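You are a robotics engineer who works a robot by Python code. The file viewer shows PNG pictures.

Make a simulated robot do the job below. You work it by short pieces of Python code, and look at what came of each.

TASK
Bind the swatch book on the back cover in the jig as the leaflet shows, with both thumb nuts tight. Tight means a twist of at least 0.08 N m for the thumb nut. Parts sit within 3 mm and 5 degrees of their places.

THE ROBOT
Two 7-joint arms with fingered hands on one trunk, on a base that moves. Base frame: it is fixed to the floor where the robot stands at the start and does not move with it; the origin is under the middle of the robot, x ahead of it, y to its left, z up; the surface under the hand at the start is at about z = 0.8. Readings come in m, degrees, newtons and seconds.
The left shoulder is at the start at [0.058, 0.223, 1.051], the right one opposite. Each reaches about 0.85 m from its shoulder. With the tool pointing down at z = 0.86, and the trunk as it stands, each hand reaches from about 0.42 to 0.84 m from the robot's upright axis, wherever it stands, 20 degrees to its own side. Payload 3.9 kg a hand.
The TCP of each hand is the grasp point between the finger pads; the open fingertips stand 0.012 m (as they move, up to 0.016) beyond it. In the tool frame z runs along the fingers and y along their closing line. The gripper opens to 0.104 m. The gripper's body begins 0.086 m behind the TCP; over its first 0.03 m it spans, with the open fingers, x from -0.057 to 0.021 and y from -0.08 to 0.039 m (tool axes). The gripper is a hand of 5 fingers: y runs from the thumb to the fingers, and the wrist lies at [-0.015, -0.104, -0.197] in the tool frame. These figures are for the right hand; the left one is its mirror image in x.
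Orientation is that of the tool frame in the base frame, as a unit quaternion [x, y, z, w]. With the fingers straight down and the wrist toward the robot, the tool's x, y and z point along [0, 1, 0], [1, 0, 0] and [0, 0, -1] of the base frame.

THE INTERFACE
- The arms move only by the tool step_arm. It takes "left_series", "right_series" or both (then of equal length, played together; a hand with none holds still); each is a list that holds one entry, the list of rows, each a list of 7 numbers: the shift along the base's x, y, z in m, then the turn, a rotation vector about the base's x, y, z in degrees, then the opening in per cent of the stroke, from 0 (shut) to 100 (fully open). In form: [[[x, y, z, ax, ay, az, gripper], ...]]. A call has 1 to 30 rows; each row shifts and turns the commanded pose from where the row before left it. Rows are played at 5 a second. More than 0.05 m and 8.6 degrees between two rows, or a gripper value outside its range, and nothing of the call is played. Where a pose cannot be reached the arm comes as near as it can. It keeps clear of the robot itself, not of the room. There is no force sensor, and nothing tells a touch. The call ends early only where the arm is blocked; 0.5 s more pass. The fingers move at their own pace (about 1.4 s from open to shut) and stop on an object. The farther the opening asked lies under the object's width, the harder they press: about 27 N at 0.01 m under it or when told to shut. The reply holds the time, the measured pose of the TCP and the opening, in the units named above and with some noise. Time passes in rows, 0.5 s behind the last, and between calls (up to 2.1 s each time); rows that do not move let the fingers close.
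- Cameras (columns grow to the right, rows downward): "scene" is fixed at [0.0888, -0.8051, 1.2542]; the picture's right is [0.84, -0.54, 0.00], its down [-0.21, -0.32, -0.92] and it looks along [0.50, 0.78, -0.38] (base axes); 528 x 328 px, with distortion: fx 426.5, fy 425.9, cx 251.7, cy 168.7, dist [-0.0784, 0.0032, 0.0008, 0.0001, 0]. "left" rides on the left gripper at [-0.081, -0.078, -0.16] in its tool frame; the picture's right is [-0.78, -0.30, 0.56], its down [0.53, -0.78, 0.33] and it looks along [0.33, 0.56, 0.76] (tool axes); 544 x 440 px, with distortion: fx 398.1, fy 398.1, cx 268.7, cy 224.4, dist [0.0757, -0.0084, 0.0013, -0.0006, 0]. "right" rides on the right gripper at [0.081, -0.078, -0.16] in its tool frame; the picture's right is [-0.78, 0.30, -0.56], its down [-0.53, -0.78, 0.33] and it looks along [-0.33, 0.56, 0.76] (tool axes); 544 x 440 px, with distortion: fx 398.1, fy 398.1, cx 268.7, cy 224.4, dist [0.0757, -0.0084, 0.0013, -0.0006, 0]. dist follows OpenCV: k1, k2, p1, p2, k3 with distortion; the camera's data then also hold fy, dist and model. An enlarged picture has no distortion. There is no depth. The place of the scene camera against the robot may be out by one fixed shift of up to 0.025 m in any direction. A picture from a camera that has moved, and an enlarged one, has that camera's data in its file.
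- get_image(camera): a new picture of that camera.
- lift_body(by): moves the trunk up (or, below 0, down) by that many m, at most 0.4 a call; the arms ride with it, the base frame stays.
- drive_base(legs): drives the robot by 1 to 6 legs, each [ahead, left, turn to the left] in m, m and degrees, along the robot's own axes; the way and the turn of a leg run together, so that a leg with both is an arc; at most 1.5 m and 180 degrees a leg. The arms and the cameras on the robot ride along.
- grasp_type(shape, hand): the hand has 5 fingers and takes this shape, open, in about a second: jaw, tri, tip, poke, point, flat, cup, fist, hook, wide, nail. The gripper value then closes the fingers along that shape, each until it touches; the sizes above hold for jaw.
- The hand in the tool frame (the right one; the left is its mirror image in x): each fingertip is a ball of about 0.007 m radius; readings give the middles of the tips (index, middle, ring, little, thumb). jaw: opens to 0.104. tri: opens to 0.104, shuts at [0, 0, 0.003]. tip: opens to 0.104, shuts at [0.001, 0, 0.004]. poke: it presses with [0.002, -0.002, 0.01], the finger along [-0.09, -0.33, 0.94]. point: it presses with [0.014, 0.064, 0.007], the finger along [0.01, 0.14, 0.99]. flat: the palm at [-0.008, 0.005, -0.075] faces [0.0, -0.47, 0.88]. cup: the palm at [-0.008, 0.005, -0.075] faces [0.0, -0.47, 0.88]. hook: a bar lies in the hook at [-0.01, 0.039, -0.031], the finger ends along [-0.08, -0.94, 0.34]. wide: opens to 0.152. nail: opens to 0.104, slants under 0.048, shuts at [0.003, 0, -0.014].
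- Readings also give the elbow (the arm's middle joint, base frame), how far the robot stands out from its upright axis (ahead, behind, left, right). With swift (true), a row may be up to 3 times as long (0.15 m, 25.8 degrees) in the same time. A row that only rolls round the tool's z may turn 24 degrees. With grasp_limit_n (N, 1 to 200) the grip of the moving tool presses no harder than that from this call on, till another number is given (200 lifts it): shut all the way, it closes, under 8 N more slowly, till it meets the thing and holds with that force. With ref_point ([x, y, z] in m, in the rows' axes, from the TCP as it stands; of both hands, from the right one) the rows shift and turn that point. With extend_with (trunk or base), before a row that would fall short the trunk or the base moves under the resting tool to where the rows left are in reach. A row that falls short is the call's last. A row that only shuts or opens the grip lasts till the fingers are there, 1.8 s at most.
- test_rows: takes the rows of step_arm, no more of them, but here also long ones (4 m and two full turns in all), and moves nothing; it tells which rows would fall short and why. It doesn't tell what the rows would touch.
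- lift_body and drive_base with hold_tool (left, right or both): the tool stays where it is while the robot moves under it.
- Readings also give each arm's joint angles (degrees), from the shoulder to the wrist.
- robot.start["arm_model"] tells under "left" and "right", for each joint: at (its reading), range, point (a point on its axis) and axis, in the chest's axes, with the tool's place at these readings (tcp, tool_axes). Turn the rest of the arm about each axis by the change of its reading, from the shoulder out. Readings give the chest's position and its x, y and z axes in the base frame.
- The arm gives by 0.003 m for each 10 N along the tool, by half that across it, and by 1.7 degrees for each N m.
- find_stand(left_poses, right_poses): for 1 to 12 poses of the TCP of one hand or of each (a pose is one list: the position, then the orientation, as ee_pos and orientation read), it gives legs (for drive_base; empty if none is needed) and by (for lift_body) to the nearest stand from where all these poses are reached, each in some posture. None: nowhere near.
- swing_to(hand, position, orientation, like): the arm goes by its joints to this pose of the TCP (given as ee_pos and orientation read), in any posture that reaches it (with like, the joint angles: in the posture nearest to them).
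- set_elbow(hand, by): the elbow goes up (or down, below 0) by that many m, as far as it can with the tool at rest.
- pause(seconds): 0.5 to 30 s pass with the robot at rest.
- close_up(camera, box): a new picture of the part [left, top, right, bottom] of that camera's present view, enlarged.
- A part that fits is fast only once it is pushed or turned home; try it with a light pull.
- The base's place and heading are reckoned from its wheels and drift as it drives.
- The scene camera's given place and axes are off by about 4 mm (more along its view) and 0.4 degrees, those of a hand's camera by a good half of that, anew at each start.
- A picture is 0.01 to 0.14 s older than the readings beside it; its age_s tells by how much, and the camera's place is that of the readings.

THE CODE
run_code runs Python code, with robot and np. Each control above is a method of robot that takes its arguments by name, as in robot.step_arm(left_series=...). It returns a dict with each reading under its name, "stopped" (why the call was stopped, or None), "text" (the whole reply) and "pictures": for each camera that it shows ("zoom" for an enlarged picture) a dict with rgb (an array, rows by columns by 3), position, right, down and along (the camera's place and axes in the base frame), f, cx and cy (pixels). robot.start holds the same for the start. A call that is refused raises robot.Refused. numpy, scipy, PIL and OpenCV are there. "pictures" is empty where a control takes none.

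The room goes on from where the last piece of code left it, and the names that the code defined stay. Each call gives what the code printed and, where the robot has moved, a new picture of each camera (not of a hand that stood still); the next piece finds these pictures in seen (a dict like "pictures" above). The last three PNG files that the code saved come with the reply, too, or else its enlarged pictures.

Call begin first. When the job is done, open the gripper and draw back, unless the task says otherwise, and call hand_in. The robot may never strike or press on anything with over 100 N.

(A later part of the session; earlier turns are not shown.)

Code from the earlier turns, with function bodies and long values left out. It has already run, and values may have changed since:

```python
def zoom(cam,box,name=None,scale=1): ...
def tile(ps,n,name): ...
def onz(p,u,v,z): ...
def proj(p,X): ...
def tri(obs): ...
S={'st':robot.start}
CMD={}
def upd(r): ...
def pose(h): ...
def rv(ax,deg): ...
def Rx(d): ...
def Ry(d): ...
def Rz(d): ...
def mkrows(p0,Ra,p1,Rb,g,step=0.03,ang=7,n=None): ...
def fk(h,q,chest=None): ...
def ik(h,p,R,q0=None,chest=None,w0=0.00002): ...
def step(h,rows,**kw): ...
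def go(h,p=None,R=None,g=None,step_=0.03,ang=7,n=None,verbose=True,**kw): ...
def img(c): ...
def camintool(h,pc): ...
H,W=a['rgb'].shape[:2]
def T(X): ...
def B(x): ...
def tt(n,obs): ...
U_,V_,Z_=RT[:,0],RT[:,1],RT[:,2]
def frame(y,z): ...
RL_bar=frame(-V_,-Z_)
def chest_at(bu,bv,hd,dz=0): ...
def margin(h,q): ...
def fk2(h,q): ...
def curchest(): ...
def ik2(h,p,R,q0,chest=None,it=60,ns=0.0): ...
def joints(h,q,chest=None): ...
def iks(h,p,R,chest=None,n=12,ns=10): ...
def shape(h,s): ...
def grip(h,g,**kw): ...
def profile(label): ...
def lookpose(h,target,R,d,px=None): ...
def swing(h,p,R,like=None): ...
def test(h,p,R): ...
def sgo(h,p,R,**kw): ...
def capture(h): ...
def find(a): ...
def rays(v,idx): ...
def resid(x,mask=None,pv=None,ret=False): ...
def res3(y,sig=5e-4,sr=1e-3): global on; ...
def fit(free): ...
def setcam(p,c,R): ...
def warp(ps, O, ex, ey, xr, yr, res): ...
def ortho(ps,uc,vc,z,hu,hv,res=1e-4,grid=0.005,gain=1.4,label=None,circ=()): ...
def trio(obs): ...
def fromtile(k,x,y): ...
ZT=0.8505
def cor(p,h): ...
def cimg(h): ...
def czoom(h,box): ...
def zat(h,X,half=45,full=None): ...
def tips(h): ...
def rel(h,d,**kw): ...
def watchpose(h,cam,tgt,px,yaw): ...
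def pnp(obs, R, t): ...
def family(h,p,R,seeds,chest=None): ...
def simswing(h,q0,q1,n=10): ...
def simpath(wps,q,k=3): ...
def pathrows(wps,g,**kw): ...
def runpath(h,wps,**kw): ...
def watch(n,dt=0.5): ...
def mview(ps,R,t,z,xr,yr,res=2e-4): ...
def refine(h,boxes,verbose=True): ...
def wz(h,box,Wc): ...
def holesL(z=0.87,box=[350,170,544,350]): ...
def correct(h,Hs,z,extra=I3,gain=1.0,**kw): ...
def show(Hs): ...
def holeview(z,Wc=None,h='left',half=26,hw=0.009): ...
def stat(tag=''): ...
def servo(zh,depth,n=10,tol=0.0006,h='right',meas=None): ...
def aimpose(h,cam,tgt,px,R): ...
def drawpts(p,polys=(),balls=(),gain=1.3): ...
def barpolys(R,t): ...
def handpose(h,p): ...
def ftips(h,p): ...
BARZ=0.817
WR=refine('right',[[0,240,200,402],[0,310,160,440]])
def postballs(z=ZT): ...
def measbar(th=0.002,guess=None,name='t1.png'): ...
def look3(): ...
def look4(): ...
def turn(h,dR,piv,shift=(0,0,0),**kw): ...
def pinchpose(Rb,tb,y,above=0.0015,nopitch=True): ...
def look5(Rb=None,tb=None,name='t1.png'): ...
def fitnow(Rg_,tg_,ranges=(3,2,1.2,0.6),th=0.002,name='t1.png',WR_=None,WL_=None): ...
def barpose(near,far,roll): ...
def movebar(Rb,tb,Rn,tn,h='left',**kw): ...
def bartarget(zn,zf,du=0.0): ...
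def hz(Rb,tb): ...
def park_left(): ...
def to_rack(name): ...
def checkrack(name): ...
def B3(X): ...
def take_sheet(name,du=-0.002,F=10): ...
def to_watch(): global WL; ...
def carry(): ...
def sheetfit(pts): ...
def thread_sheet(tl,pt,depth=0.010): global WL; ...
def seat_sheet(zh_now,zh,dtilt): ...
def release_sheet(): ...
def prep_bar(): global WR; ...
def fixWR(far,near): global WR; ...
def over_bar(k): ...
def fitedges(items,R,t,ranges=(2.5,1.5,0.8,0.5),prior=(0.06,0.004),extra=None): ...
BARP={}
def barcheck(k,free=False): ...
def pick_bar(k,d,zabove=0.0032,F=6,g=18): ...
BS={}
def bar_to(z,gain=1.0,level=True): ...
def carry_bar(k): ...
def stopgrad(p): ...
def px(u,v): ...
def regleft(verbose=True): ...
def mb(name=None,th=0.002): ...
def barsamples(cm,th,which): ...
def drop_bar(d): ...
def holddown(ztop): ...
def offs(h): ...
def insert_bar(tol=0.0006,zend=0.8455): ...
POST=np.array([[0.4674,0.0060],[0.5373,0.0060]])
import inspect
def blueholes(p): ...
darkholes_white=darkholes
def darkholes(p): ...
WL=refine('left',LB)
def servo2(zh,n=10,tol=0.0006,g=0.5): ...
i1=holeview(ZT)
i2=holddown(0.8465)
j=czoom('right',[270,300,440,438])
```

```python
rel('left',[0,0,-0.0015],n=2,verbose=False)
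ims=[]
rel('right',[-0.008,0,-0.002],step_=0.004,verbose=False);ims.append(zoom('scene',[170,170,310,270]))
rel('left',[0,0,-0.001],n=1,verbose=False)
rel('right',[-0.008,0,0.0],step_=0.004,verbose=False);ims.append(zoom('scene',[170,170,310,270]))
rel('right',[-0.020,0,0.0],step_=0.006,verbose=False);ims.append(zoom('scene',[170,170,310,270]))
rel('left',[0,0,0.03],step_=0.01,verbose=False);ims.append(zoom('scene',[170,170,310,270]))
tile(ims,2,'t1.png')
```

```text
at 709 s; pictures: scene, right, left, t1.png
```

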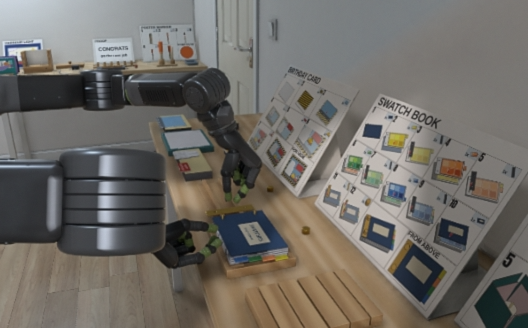

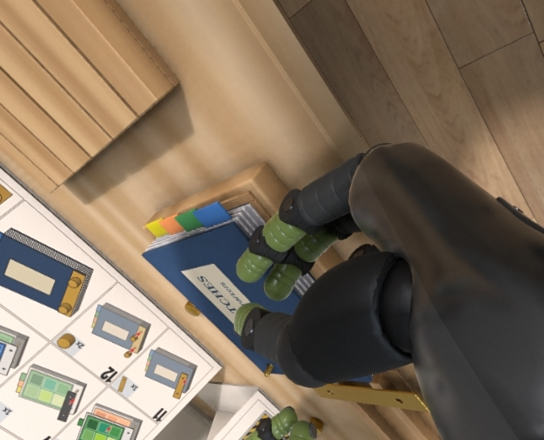

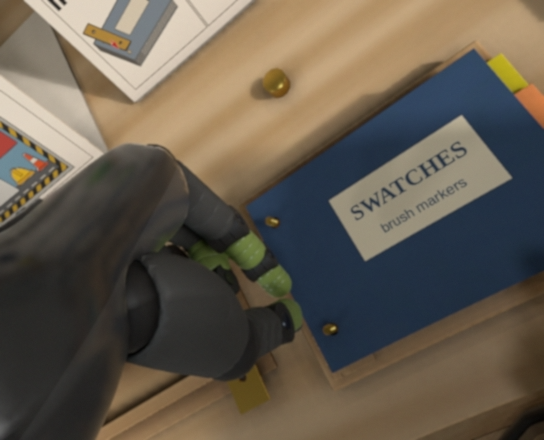

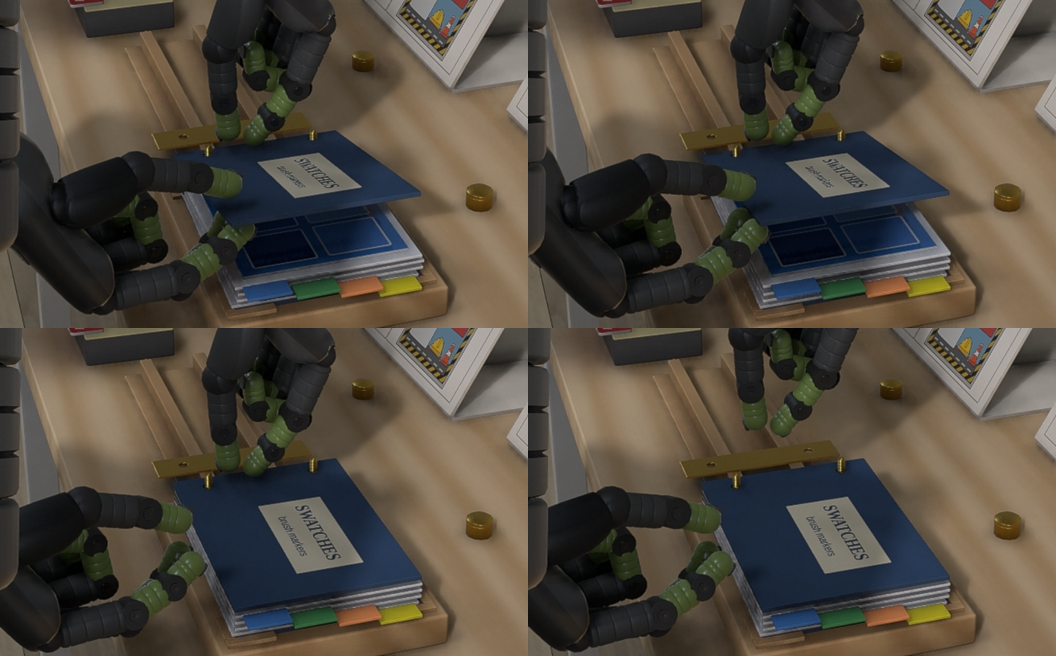

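```python
darkholes=darkholes_white
c,b=prep_bar()
print(offs('left'))
print(T(handpose('left',setcam(img('left'),*WL))[0]-CMD['left'][0]))
tile([czoom('left',[300,230,440,420]),czoom('right',[140,300,260,380]),zoom('scene',[195,190,275,240])],2,'t2.png')
```

```text
right at [ 0.329  -0.154   0.8787] err [-0.0013  0.0002  0.0024] [-0.3 -0.3 -0.3] open 0.0084 q [98.5, 19.1, -115.0, 128.2, 28.0, -73.4, -84.1]
left at [ 0.534  -0.053   0.9413] err [0.0009 0.0022 0.002 ] [-0.   0.3 -0. ] open 0.03 q [93.2, 30.7, -75.6, 70.2, 74.1, -84.1, 38.8]
refine left 112 [-0.09 -1.17  0.07] [ 0.021 -0.006 -0.141] 0.24
(array([0.0012, 0.0037, 0.003 ]), array([0.0002, 0.0024, 0.0019]))
[0.0008 0.0019 0.0026]
at 714 s; pictures: scene, right, left, t1.png, t2.png
```

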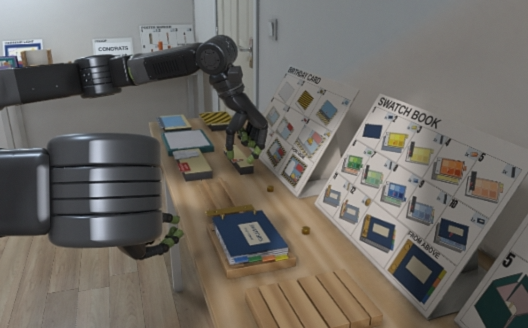

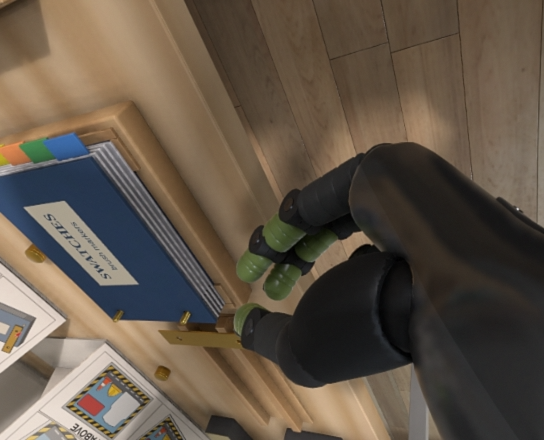

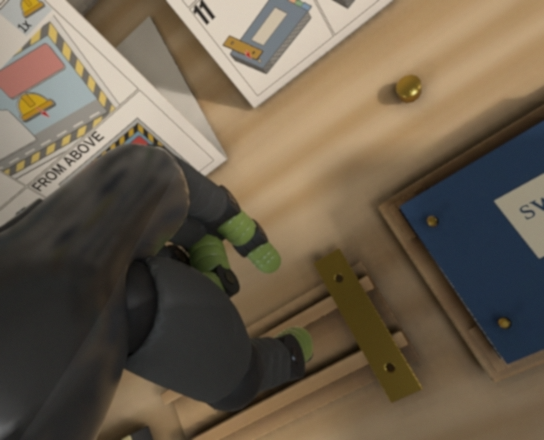

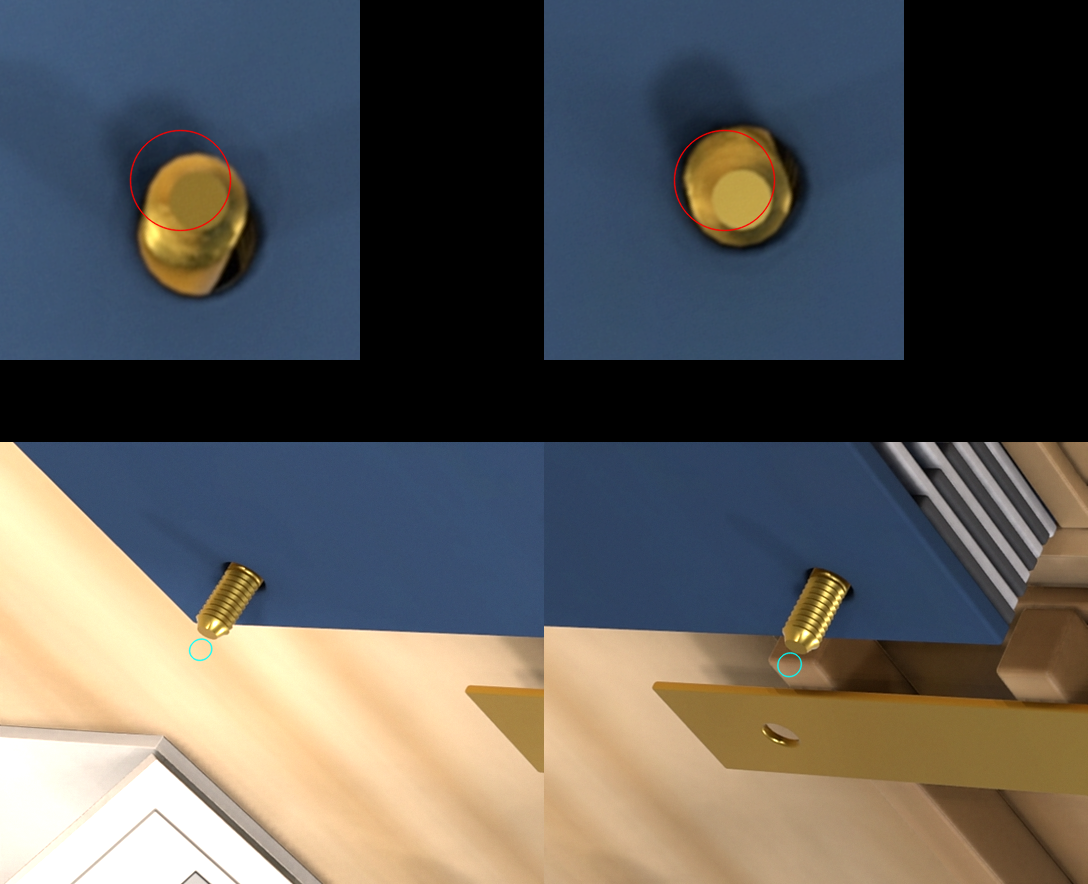

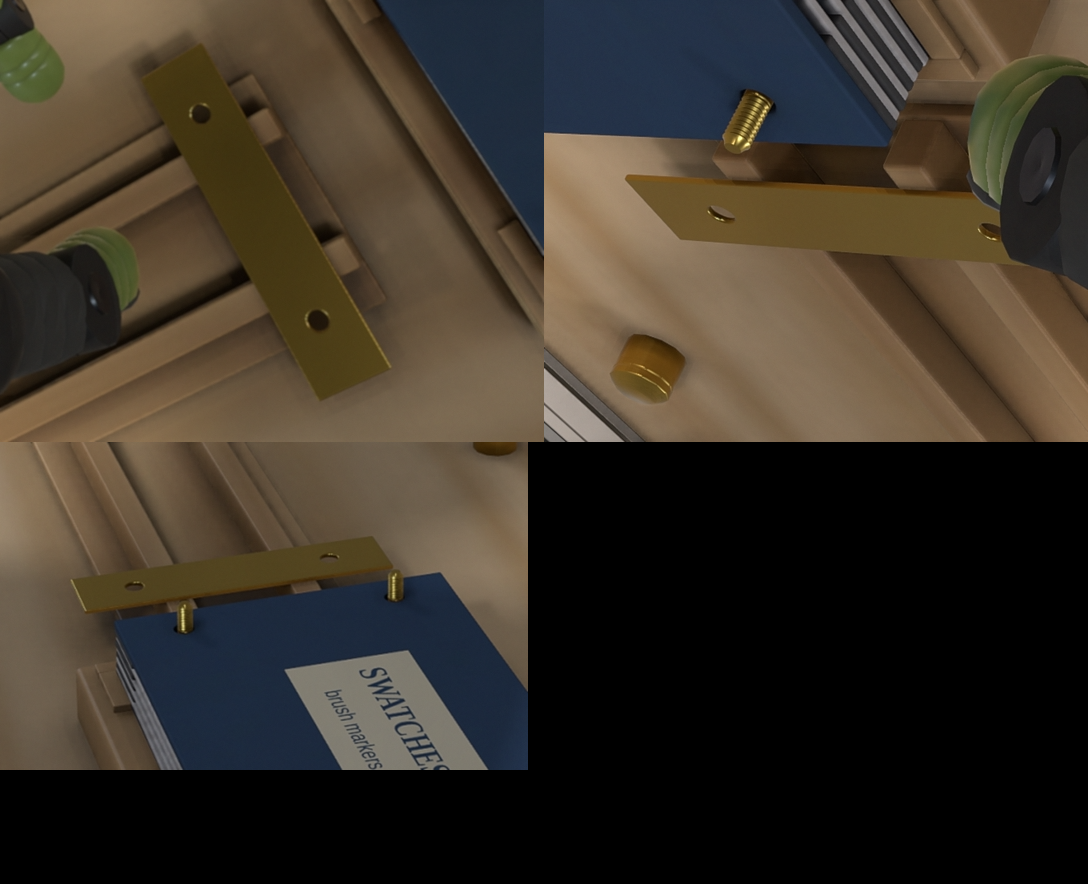

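```python
POST[:]=[[0.4665,0.0051],[0.5365,0.0050]]
fixWR((212,633-H),(801-W,648-H))
# brass bar pose from the top view
pl=wz('left',[300,230,440,420],WL)
for nm,px in [('h1',(200,112)),('h2',(317,319)),('c1',(203,43)),('c2',(143,76)),('c3',(391,367)),('c4',(321,400))]:
    print(nm,T(onz(pl,*px,BARZ)).round(4))
im,d=over_bar(4)
print(offs('left'),T(CMD['left'][0]))
tile([im,wz('right',[140,300,260,400],WR),zoom('scene',[190,170,290,240])],2,'t1.png')
```

```text
[ 0.0001 -0.0001  0.0012  0.0004 -0.0022 -0.0004] [-0.4  0.3  0.3 -0.1]
h1 [0.5377 0.0814 0.817 ]
h2 [0.4675 0.0817 0.817 ]
c1 [0.5564 0.0693 0.817 ]
c2 [0.5573 0.0921 0.817 ]
c3 [0.4474 0.0698 0.817 ]
c4 [0.4473 0.0928 0.817 ]
left at [0.5326 0.0147 0.9526] err [0.0012 0.0018 0.0026] [ 0.1 -0.1 -0.3] open 0.03 q [85.5, 48.0, -66.1, 80.9, 89.9, -69.2, -15.3]
left at [ 0.5064 -0.0512  0.901 ] err [0.0002 0.0001 0.001 ] [-0.1  0.4 -0.3] open 0.03 q [83.0, 31.6, -64.8, 59.6, 104.9, -84.4, -64.7]
left at [ 0.5053 -0.0507  0.8413] err [-0.001   0.0001  0.0033] [ 0.   0.3 -0.1] open 0.029 q [78.1, 31.1, -66.8, 57.8, 104.4, -79.3, -69.1]
fit (59, 0.082) bar [0.5027 0.0812 0.8169] yaw 0.1 hand rel bar [-0.6  1.1 22.3] tips [[-1.2, -20.9, 17.8], [-0.9, 22.9, 18.7]]
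(array([0.0009, 0.0014, 0.0023]), array([-0.0012, -0.0001,  0.0028])) [0.5022 0.082  0.838 ]
at 719 s; pictures: scene, left, t1.png
```

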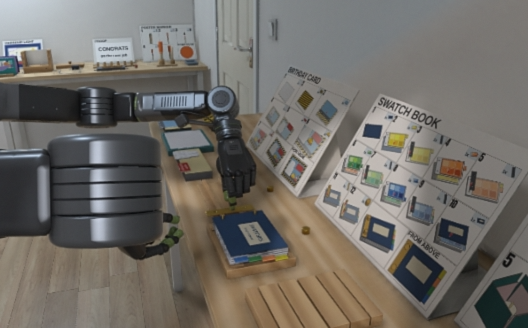

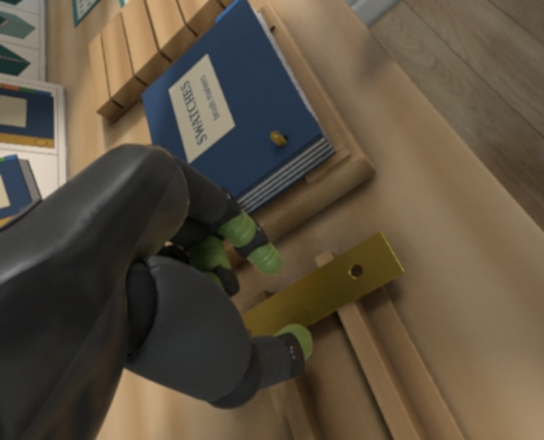

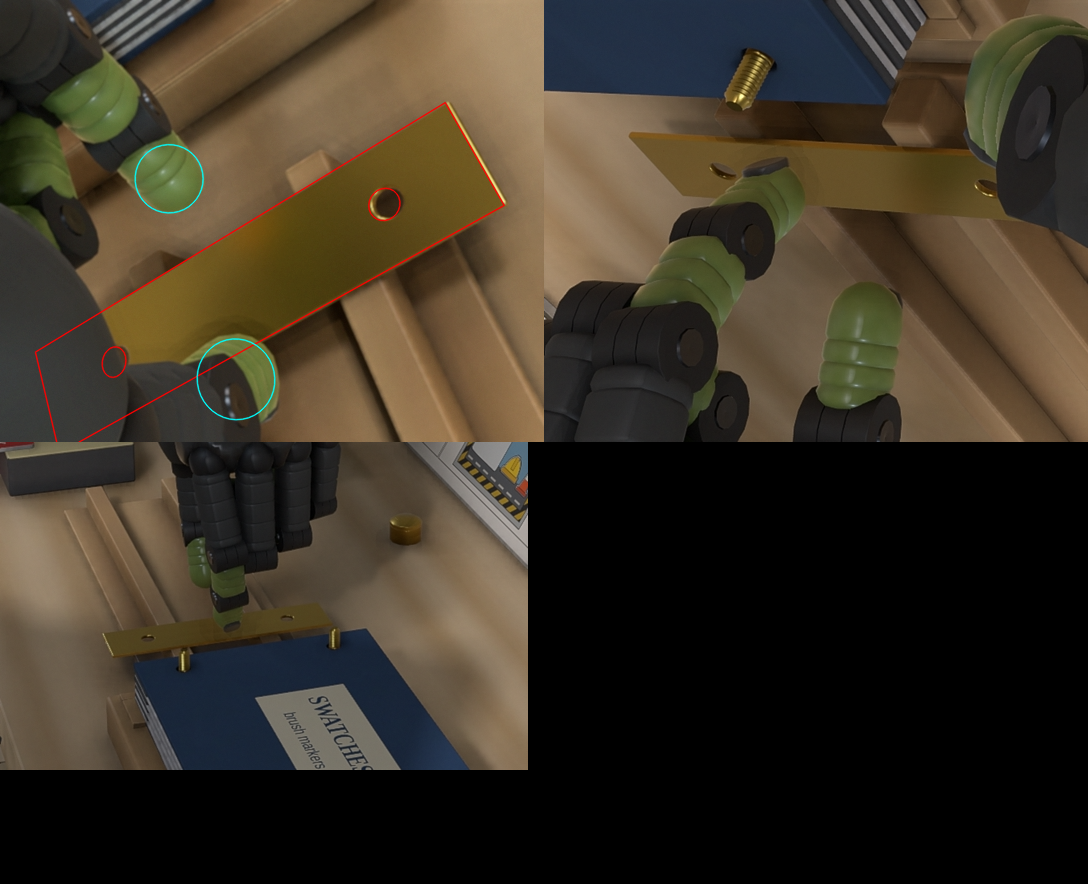

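```python
pick_bar(4,d,zabove=0.0008)
upd(robot.pause(seconds=2));print(S['st']['left_opening'],S['st']['left_fingertips'])
tile([wz('right',[140,300,260,400],WR),czoom('left',[200,190,420,368])],2,'t2.png')
```

```text
fit (59, 0.17) bar [0.5026 0.0819 0.8169] yaw 0.2 hand rel bar [ 0.3 -0.7  2.3] tips [[-0.4, -22.8, -1.7], [-0.0, 21.0, -1.9]]
0.0195 [0.0, 0.0172, 0.0039] [0.0007, -0.0186, 0.0031]
fit (62, 0.17) bar [0.5023 0.082  0.8169] yaw -0.3 hand rel bar [ 0.6 -0.8  2.3] tips [[0.5, -18.1, -1.1], [1.4, 17.7, -1.3]]
0.0199
0.0199 [[-0.0004, 0.0175, 0.0042], [0.0083, -0.0029, -0.0532], [0.0252, -0.0056, -0.0606], [0.0371, -0.0071, -0.0674], [0.0007, -0.0186, 0.0031]]
at 728 s; pictures: scene, left, t1.png, t2.png
```

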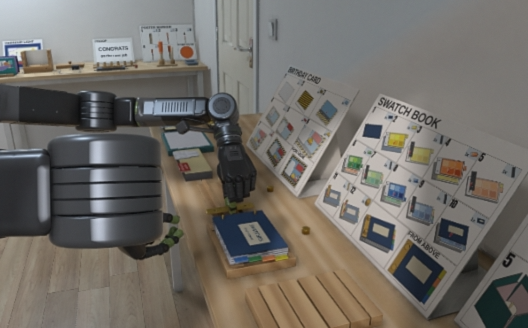

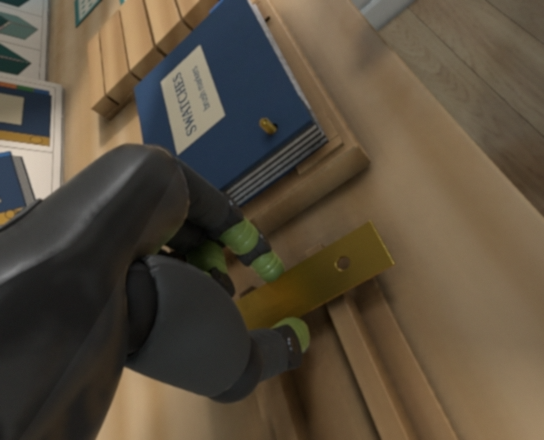

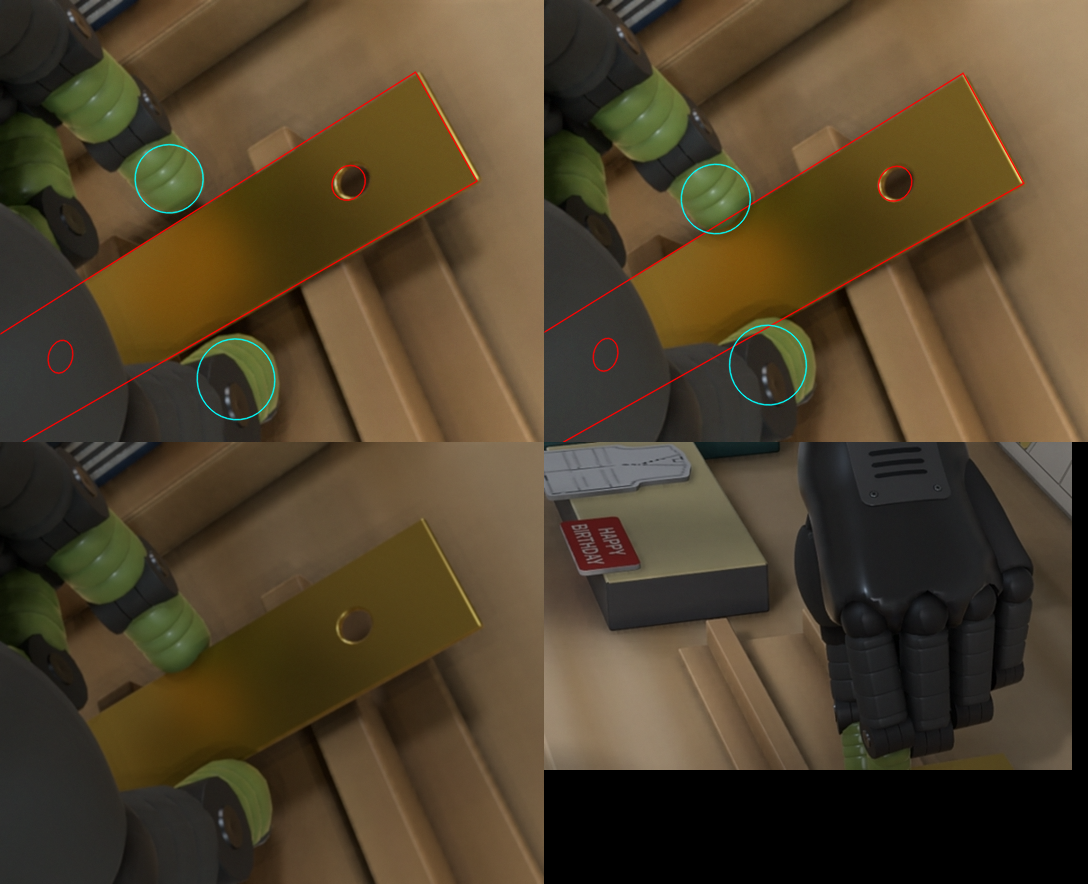

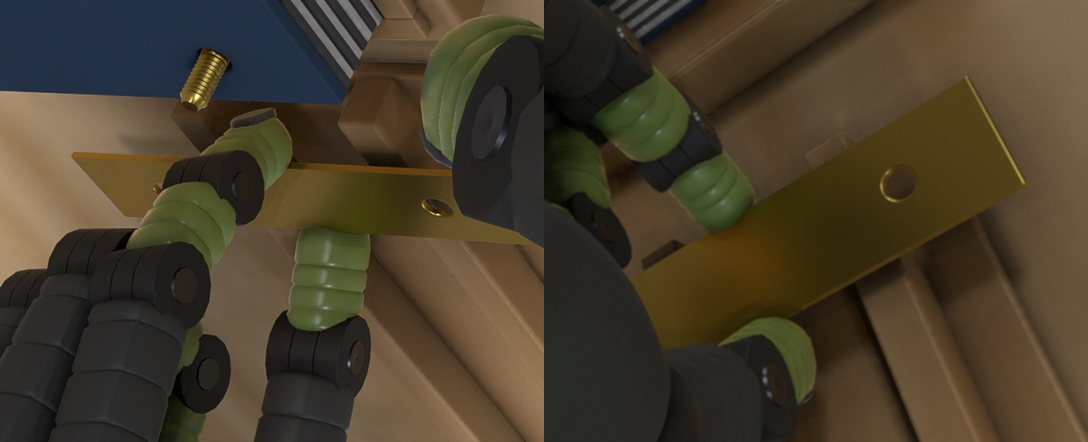

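```python
l=czoom('left',[220,200,420,362]);hp,hR=handpose('left',l);Rb_,tb_=BARP[4]
BS['G']=(hR.T@Rb_,hR.T@(np.r_[tb_[:2],hp[2]-0.0012]-hp))
p_,R_=CMD['left'];go('left',np.r_[p_[:2],0.872],R_,step_=0.006,verbose=False)
print(S['st']['left_opening'])
Rn=rv(U_,-2)@RL_bar
go('left',B([0.5015,0.0048,0.872]),Rn,step_=0.008,verbose=False)
go('left',B([0.5015,0.0048,0.861]),Rn,step_=0.004,verbose=False);upd(robot.pause(seconds=0.5))
Hs=mb('t1.png');print(S['st']['left_fingertips'])
```

```text
0.0199
reg [ 0.4 -0.2] 0.97 fit (148, 0.048) roll -0.3 pitch -1.2 err [[0.72, -0.11], [0.71, -0.34]] z [0.8601 0.8615] open 0.0199
[[-0.0004, 0.0175, 0.0042], [0.0083, -0.0029, -0.0532], [0.0252, -0.0056, -0.0606], [0.0371, -0.0071, -0.0674], [0.0007, -0.0186, 0.0031]]
at 734 s; pictures: scene, left, t1.png
```

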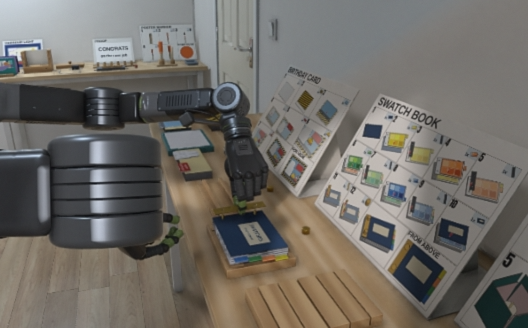

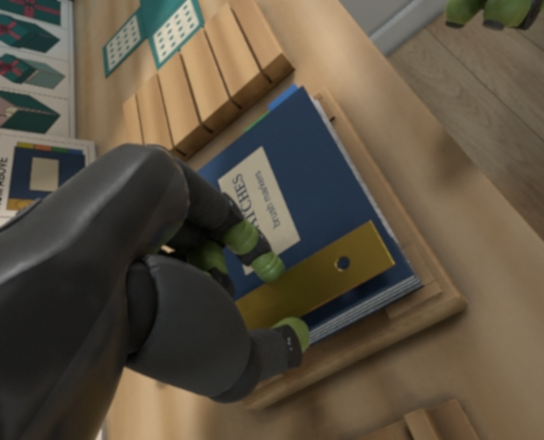

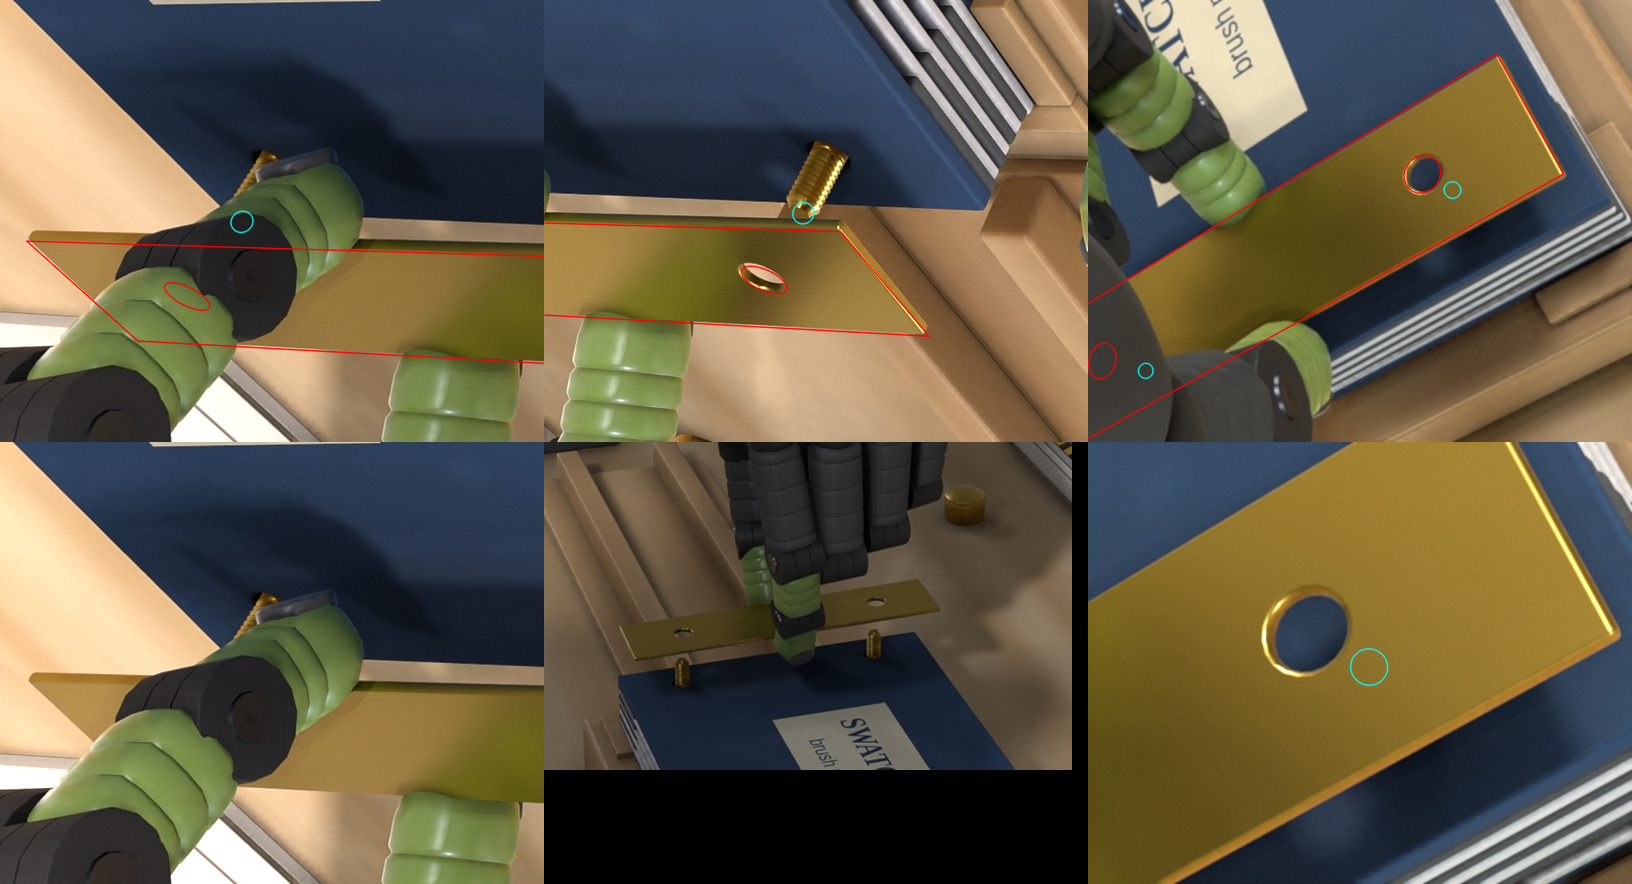

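```python
bar_to(0.8550,0.9);Hs=mb('t1.png')
for i in range(3):
    l=czoom('left',[220,200,420,362]);print(T(ftips('left',l)[[0,4]]).round(4).tolist(),T(handpose('left',l)[0]))
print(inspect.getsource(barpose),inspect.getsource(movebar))
# cover top height: hole centre of the cover in the side view and the known u,v
r2=wz('right',[135,285,235,366],WR)
for z in (0.8408,0.8413,0.8418,0.8423): print(z,proj(r2,B([*POST[0],z])))
```

```text
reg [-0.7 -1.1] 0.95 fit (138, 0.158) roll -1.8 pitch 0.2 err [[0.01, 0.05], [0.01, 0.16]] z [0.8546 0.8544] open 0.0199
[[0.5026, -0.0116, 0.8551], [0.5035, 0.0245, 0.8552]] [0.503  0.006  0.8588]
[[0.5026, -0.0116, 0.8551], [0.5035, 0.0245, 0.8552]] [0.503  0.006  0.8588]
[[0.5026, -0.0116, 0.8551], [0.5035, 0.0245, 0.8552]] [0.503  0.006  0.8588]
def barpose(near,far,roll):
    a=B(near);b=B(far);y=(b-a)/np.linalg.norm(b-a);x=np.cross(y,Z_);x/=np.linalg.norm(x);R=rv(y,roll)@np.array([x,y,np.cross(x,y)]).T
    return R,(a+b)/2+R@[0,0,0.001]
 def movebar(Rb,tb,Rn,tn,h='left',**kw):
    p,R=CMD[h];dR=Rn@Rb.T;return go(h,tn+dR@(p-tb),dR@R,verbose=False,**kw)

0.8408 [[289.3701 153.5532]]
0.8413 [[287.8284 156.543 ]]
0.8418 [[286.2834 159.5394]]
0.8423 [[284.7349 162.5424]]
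at 736 s; pictures: scene, left, t1.png
```

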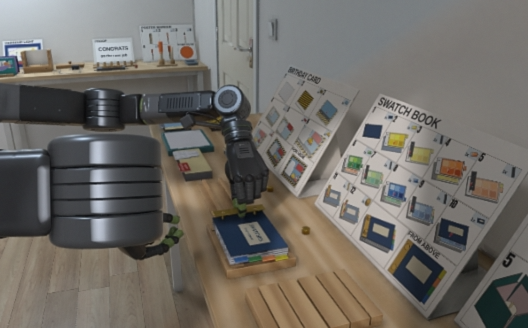

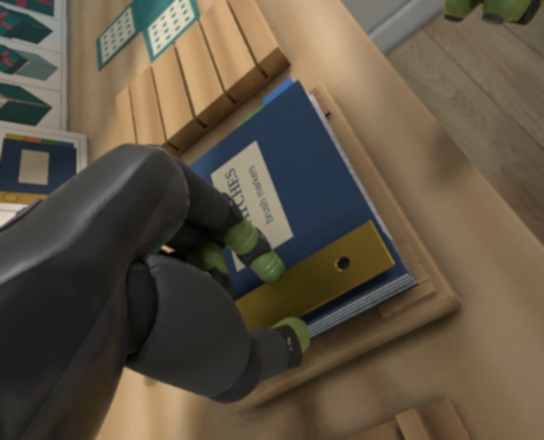

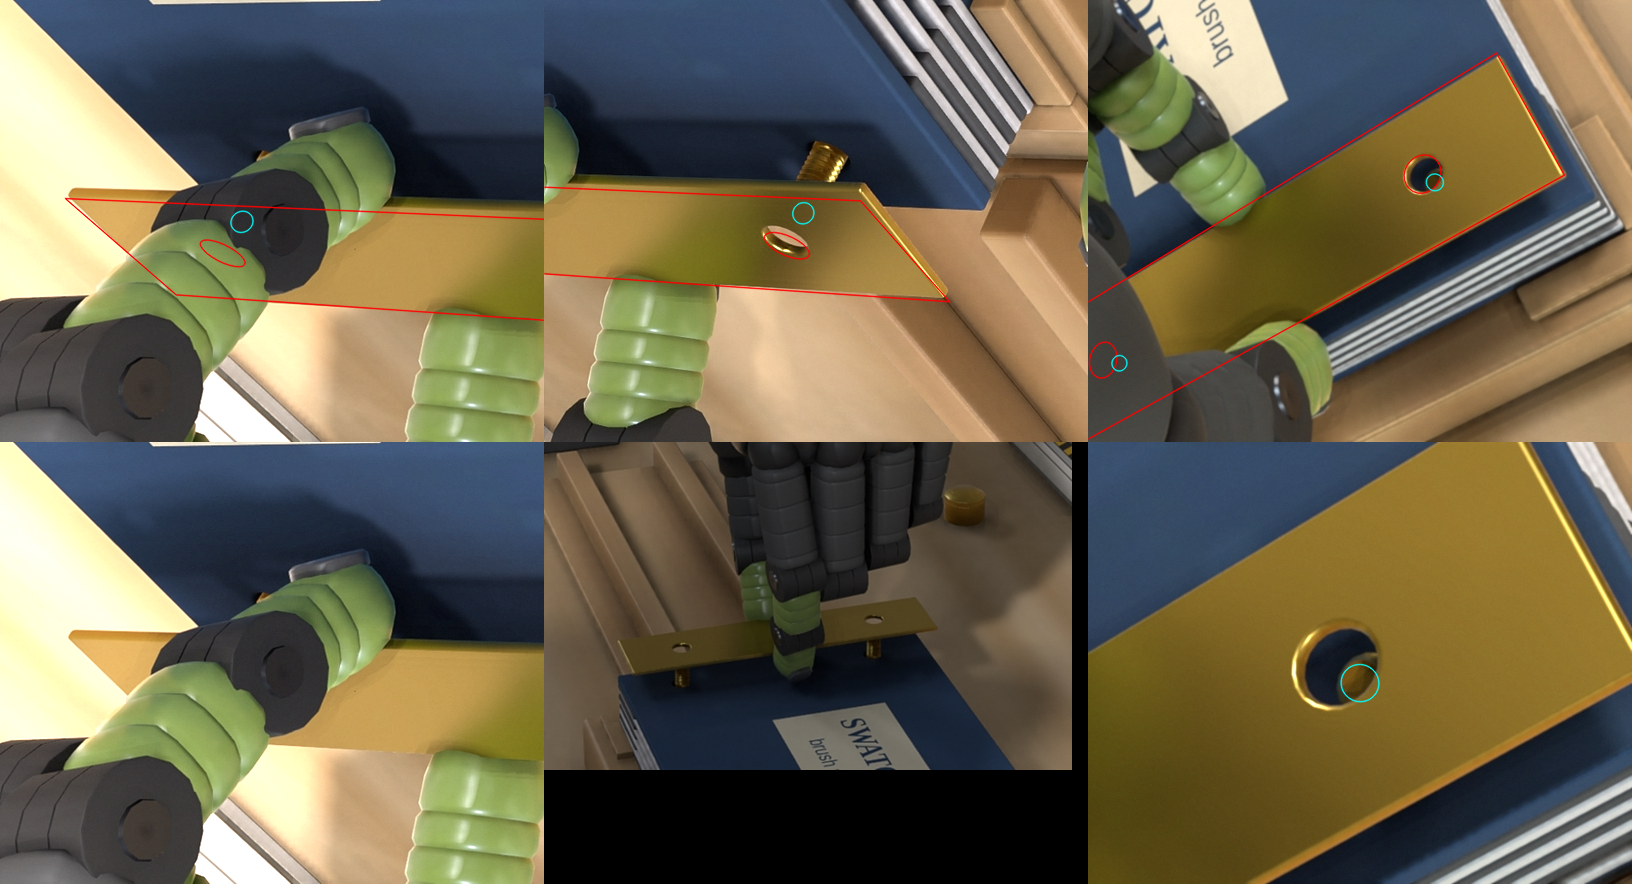

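```python
print(insert_bar(zend=0.8497));print(S['st']['left_fingertips'])
```

```text
reg [-0.7 -1.1] 0.96 fit (139, 0.157) roll -1.8 pitch 0.2 err [[0.02, 0.04], [0.02, 0.16]] z [0.8546 0.8544] open 0.0199
reg [ 0.7 -1. ] 0.91 fit (140, 0.084) roll 1.2 pitch -0.1 err [[-0.2, 0.77], [-0.2, 0.38]] z [0.8524 0.8525] open 0.0199
reg [ 0.7 -0.8] 0.92 fit (141, 0.103) roll 0.6 pitch -0.3 err [[-0.27, 0.3], [-0.27, 0.52]] z [0.8525 0.8529] open 0.0199
reg [0.9 0.2] 0.94 fit (127, 0.067) roll 1.7 pitch 0.6 err [[-0.67, 0.54], [-0.67, 0.39]] z [0.8526 0.8519] open 0.0199
reg [ 0.6 -0.2] 0.96 fit (50, 0.024) roll -4.0 pitch 2.1 err [[-1.48, 2.76], [-1.54, 1.81]] z [0.8483 0.8457] open 0.0193
uneven
reg [ 0.6 -0.2] 0.96 fit (82, 0.042) roll -0.4 pitch 2.1 err [[-1.24, 3.05], [-1.3, 2.13]] z [0.8461 0.8435] open 0.0193
False
[[-0.0004, 0.0154, 0.0039], [0.0085, -0.0024, -0.0473], [0.0254, -0.0069, -0.0554], [0.0362, -0.0078, -0.0634], [-0.0005, -0.0172, 0.0028]]
at 740 s; pictures: scene, left, t1.png
```

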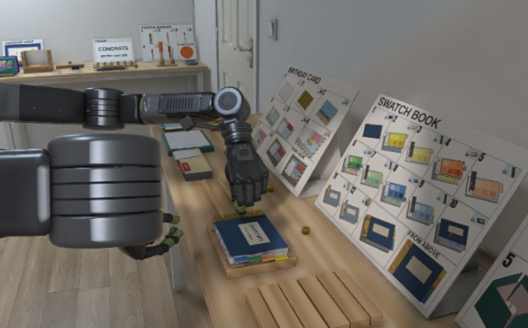

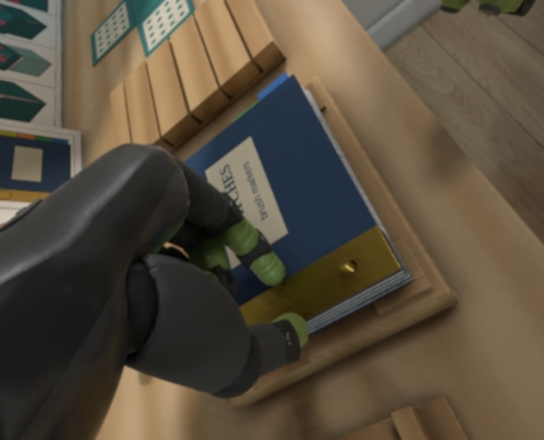

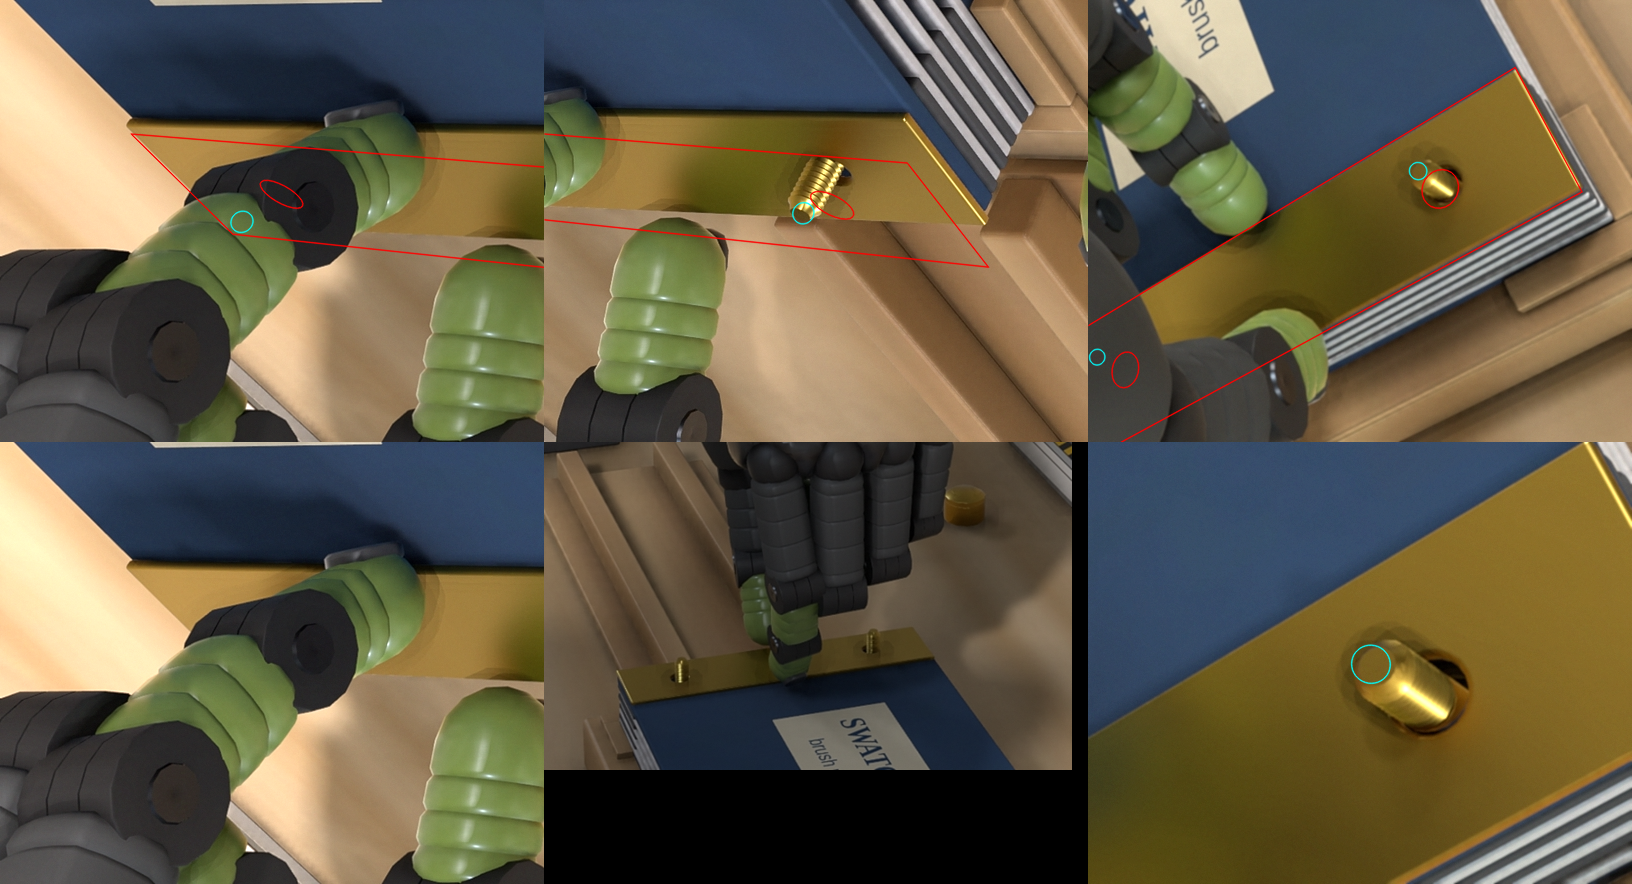

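```python
rel('left',[0,0,0.006],step_=0.003,verbose=False)
rel('left',[0,0,0.04],g=32,step_=0.01,verbose=False)
i0=[drawpts(wz('right',[160,280,240,345],WR),gain=1.5),drawpts(wz('right',[85,285,165,350],WR),gain=1.5)]
p_,R_=CMD['left'];go('left',p_+[0,0,0.03],R_,verbose=False);to_watch()
tile(holeview(ZT)+i0,2,'t1.png')
nz=wz('left',[378,62,438,111],WL)
tile([nz,wz('right',[10,230,60,270],WR),wz('right',[138,353,188,393],WR),zoom('scene',[286,215,326,240]),zoom('scene',[250,176,290,201])],3,'t2.png')
```

```text
left at [ 0.5341 -0.0538  0.9416] err [0.001  0.0014 0.0023] [-0.2  0.2  0.2] open 0.0337 q [96.7, 31.5, -80.8, 70.8, 77.8, -81.7, 40.1]
refine left 114 [-0.27  0.19  1.63] [ 0.039 -0.026 -0.054] 0.26
at 747 s; pictures: scene, left, t1.png, t2.png
```

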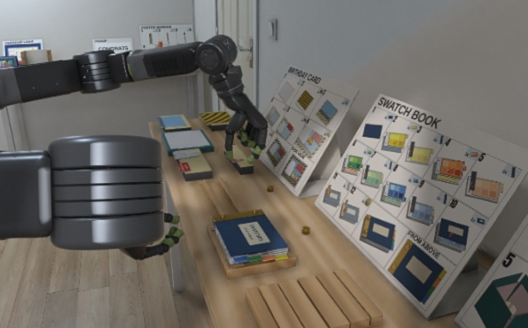

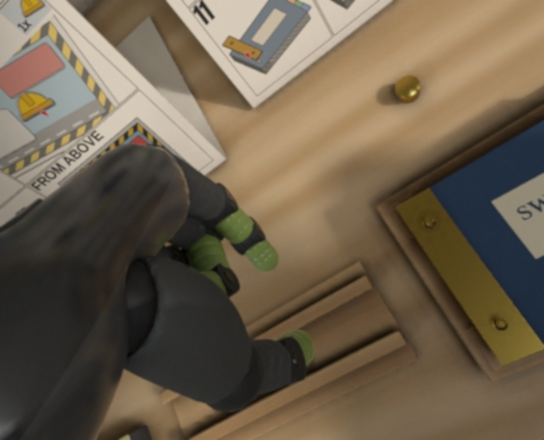

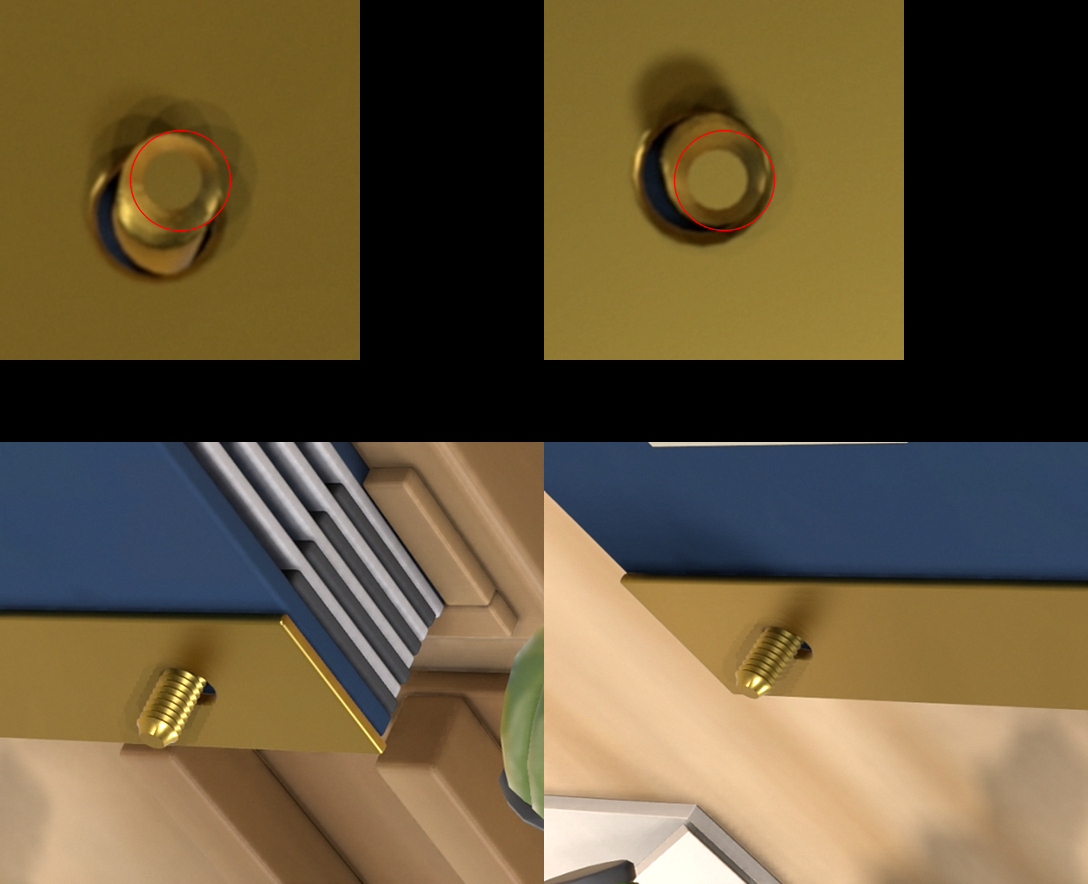

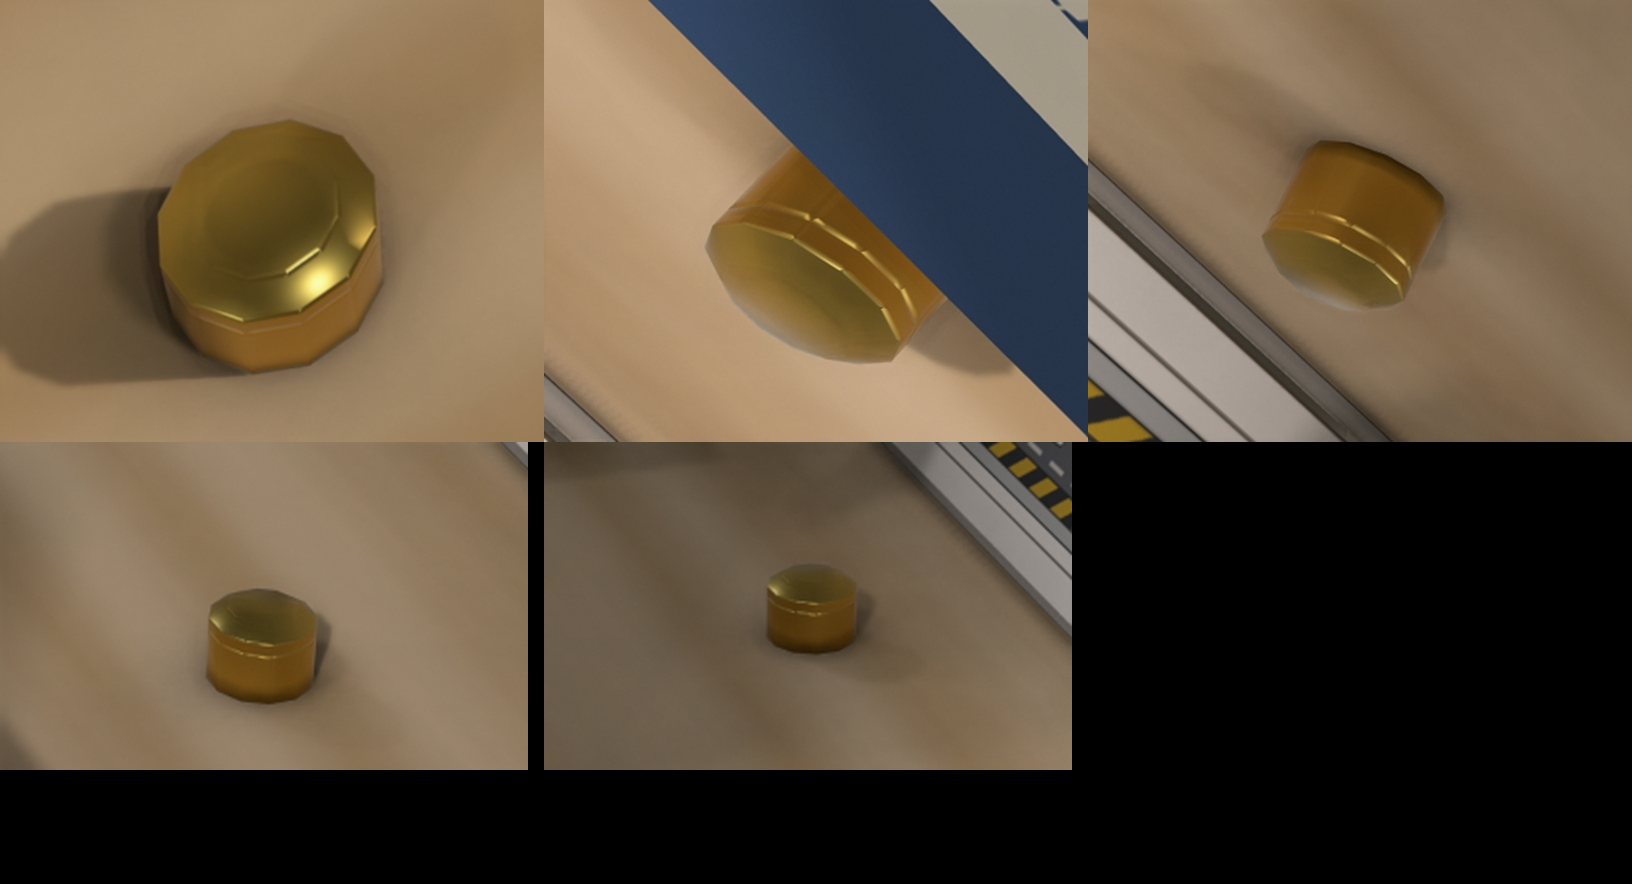

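```python
POST[:]=[[0.4665,0.00545],[0.5365,0.00535]]
```

```text
at 747 s; pictures: none, as the robot has not moved
```

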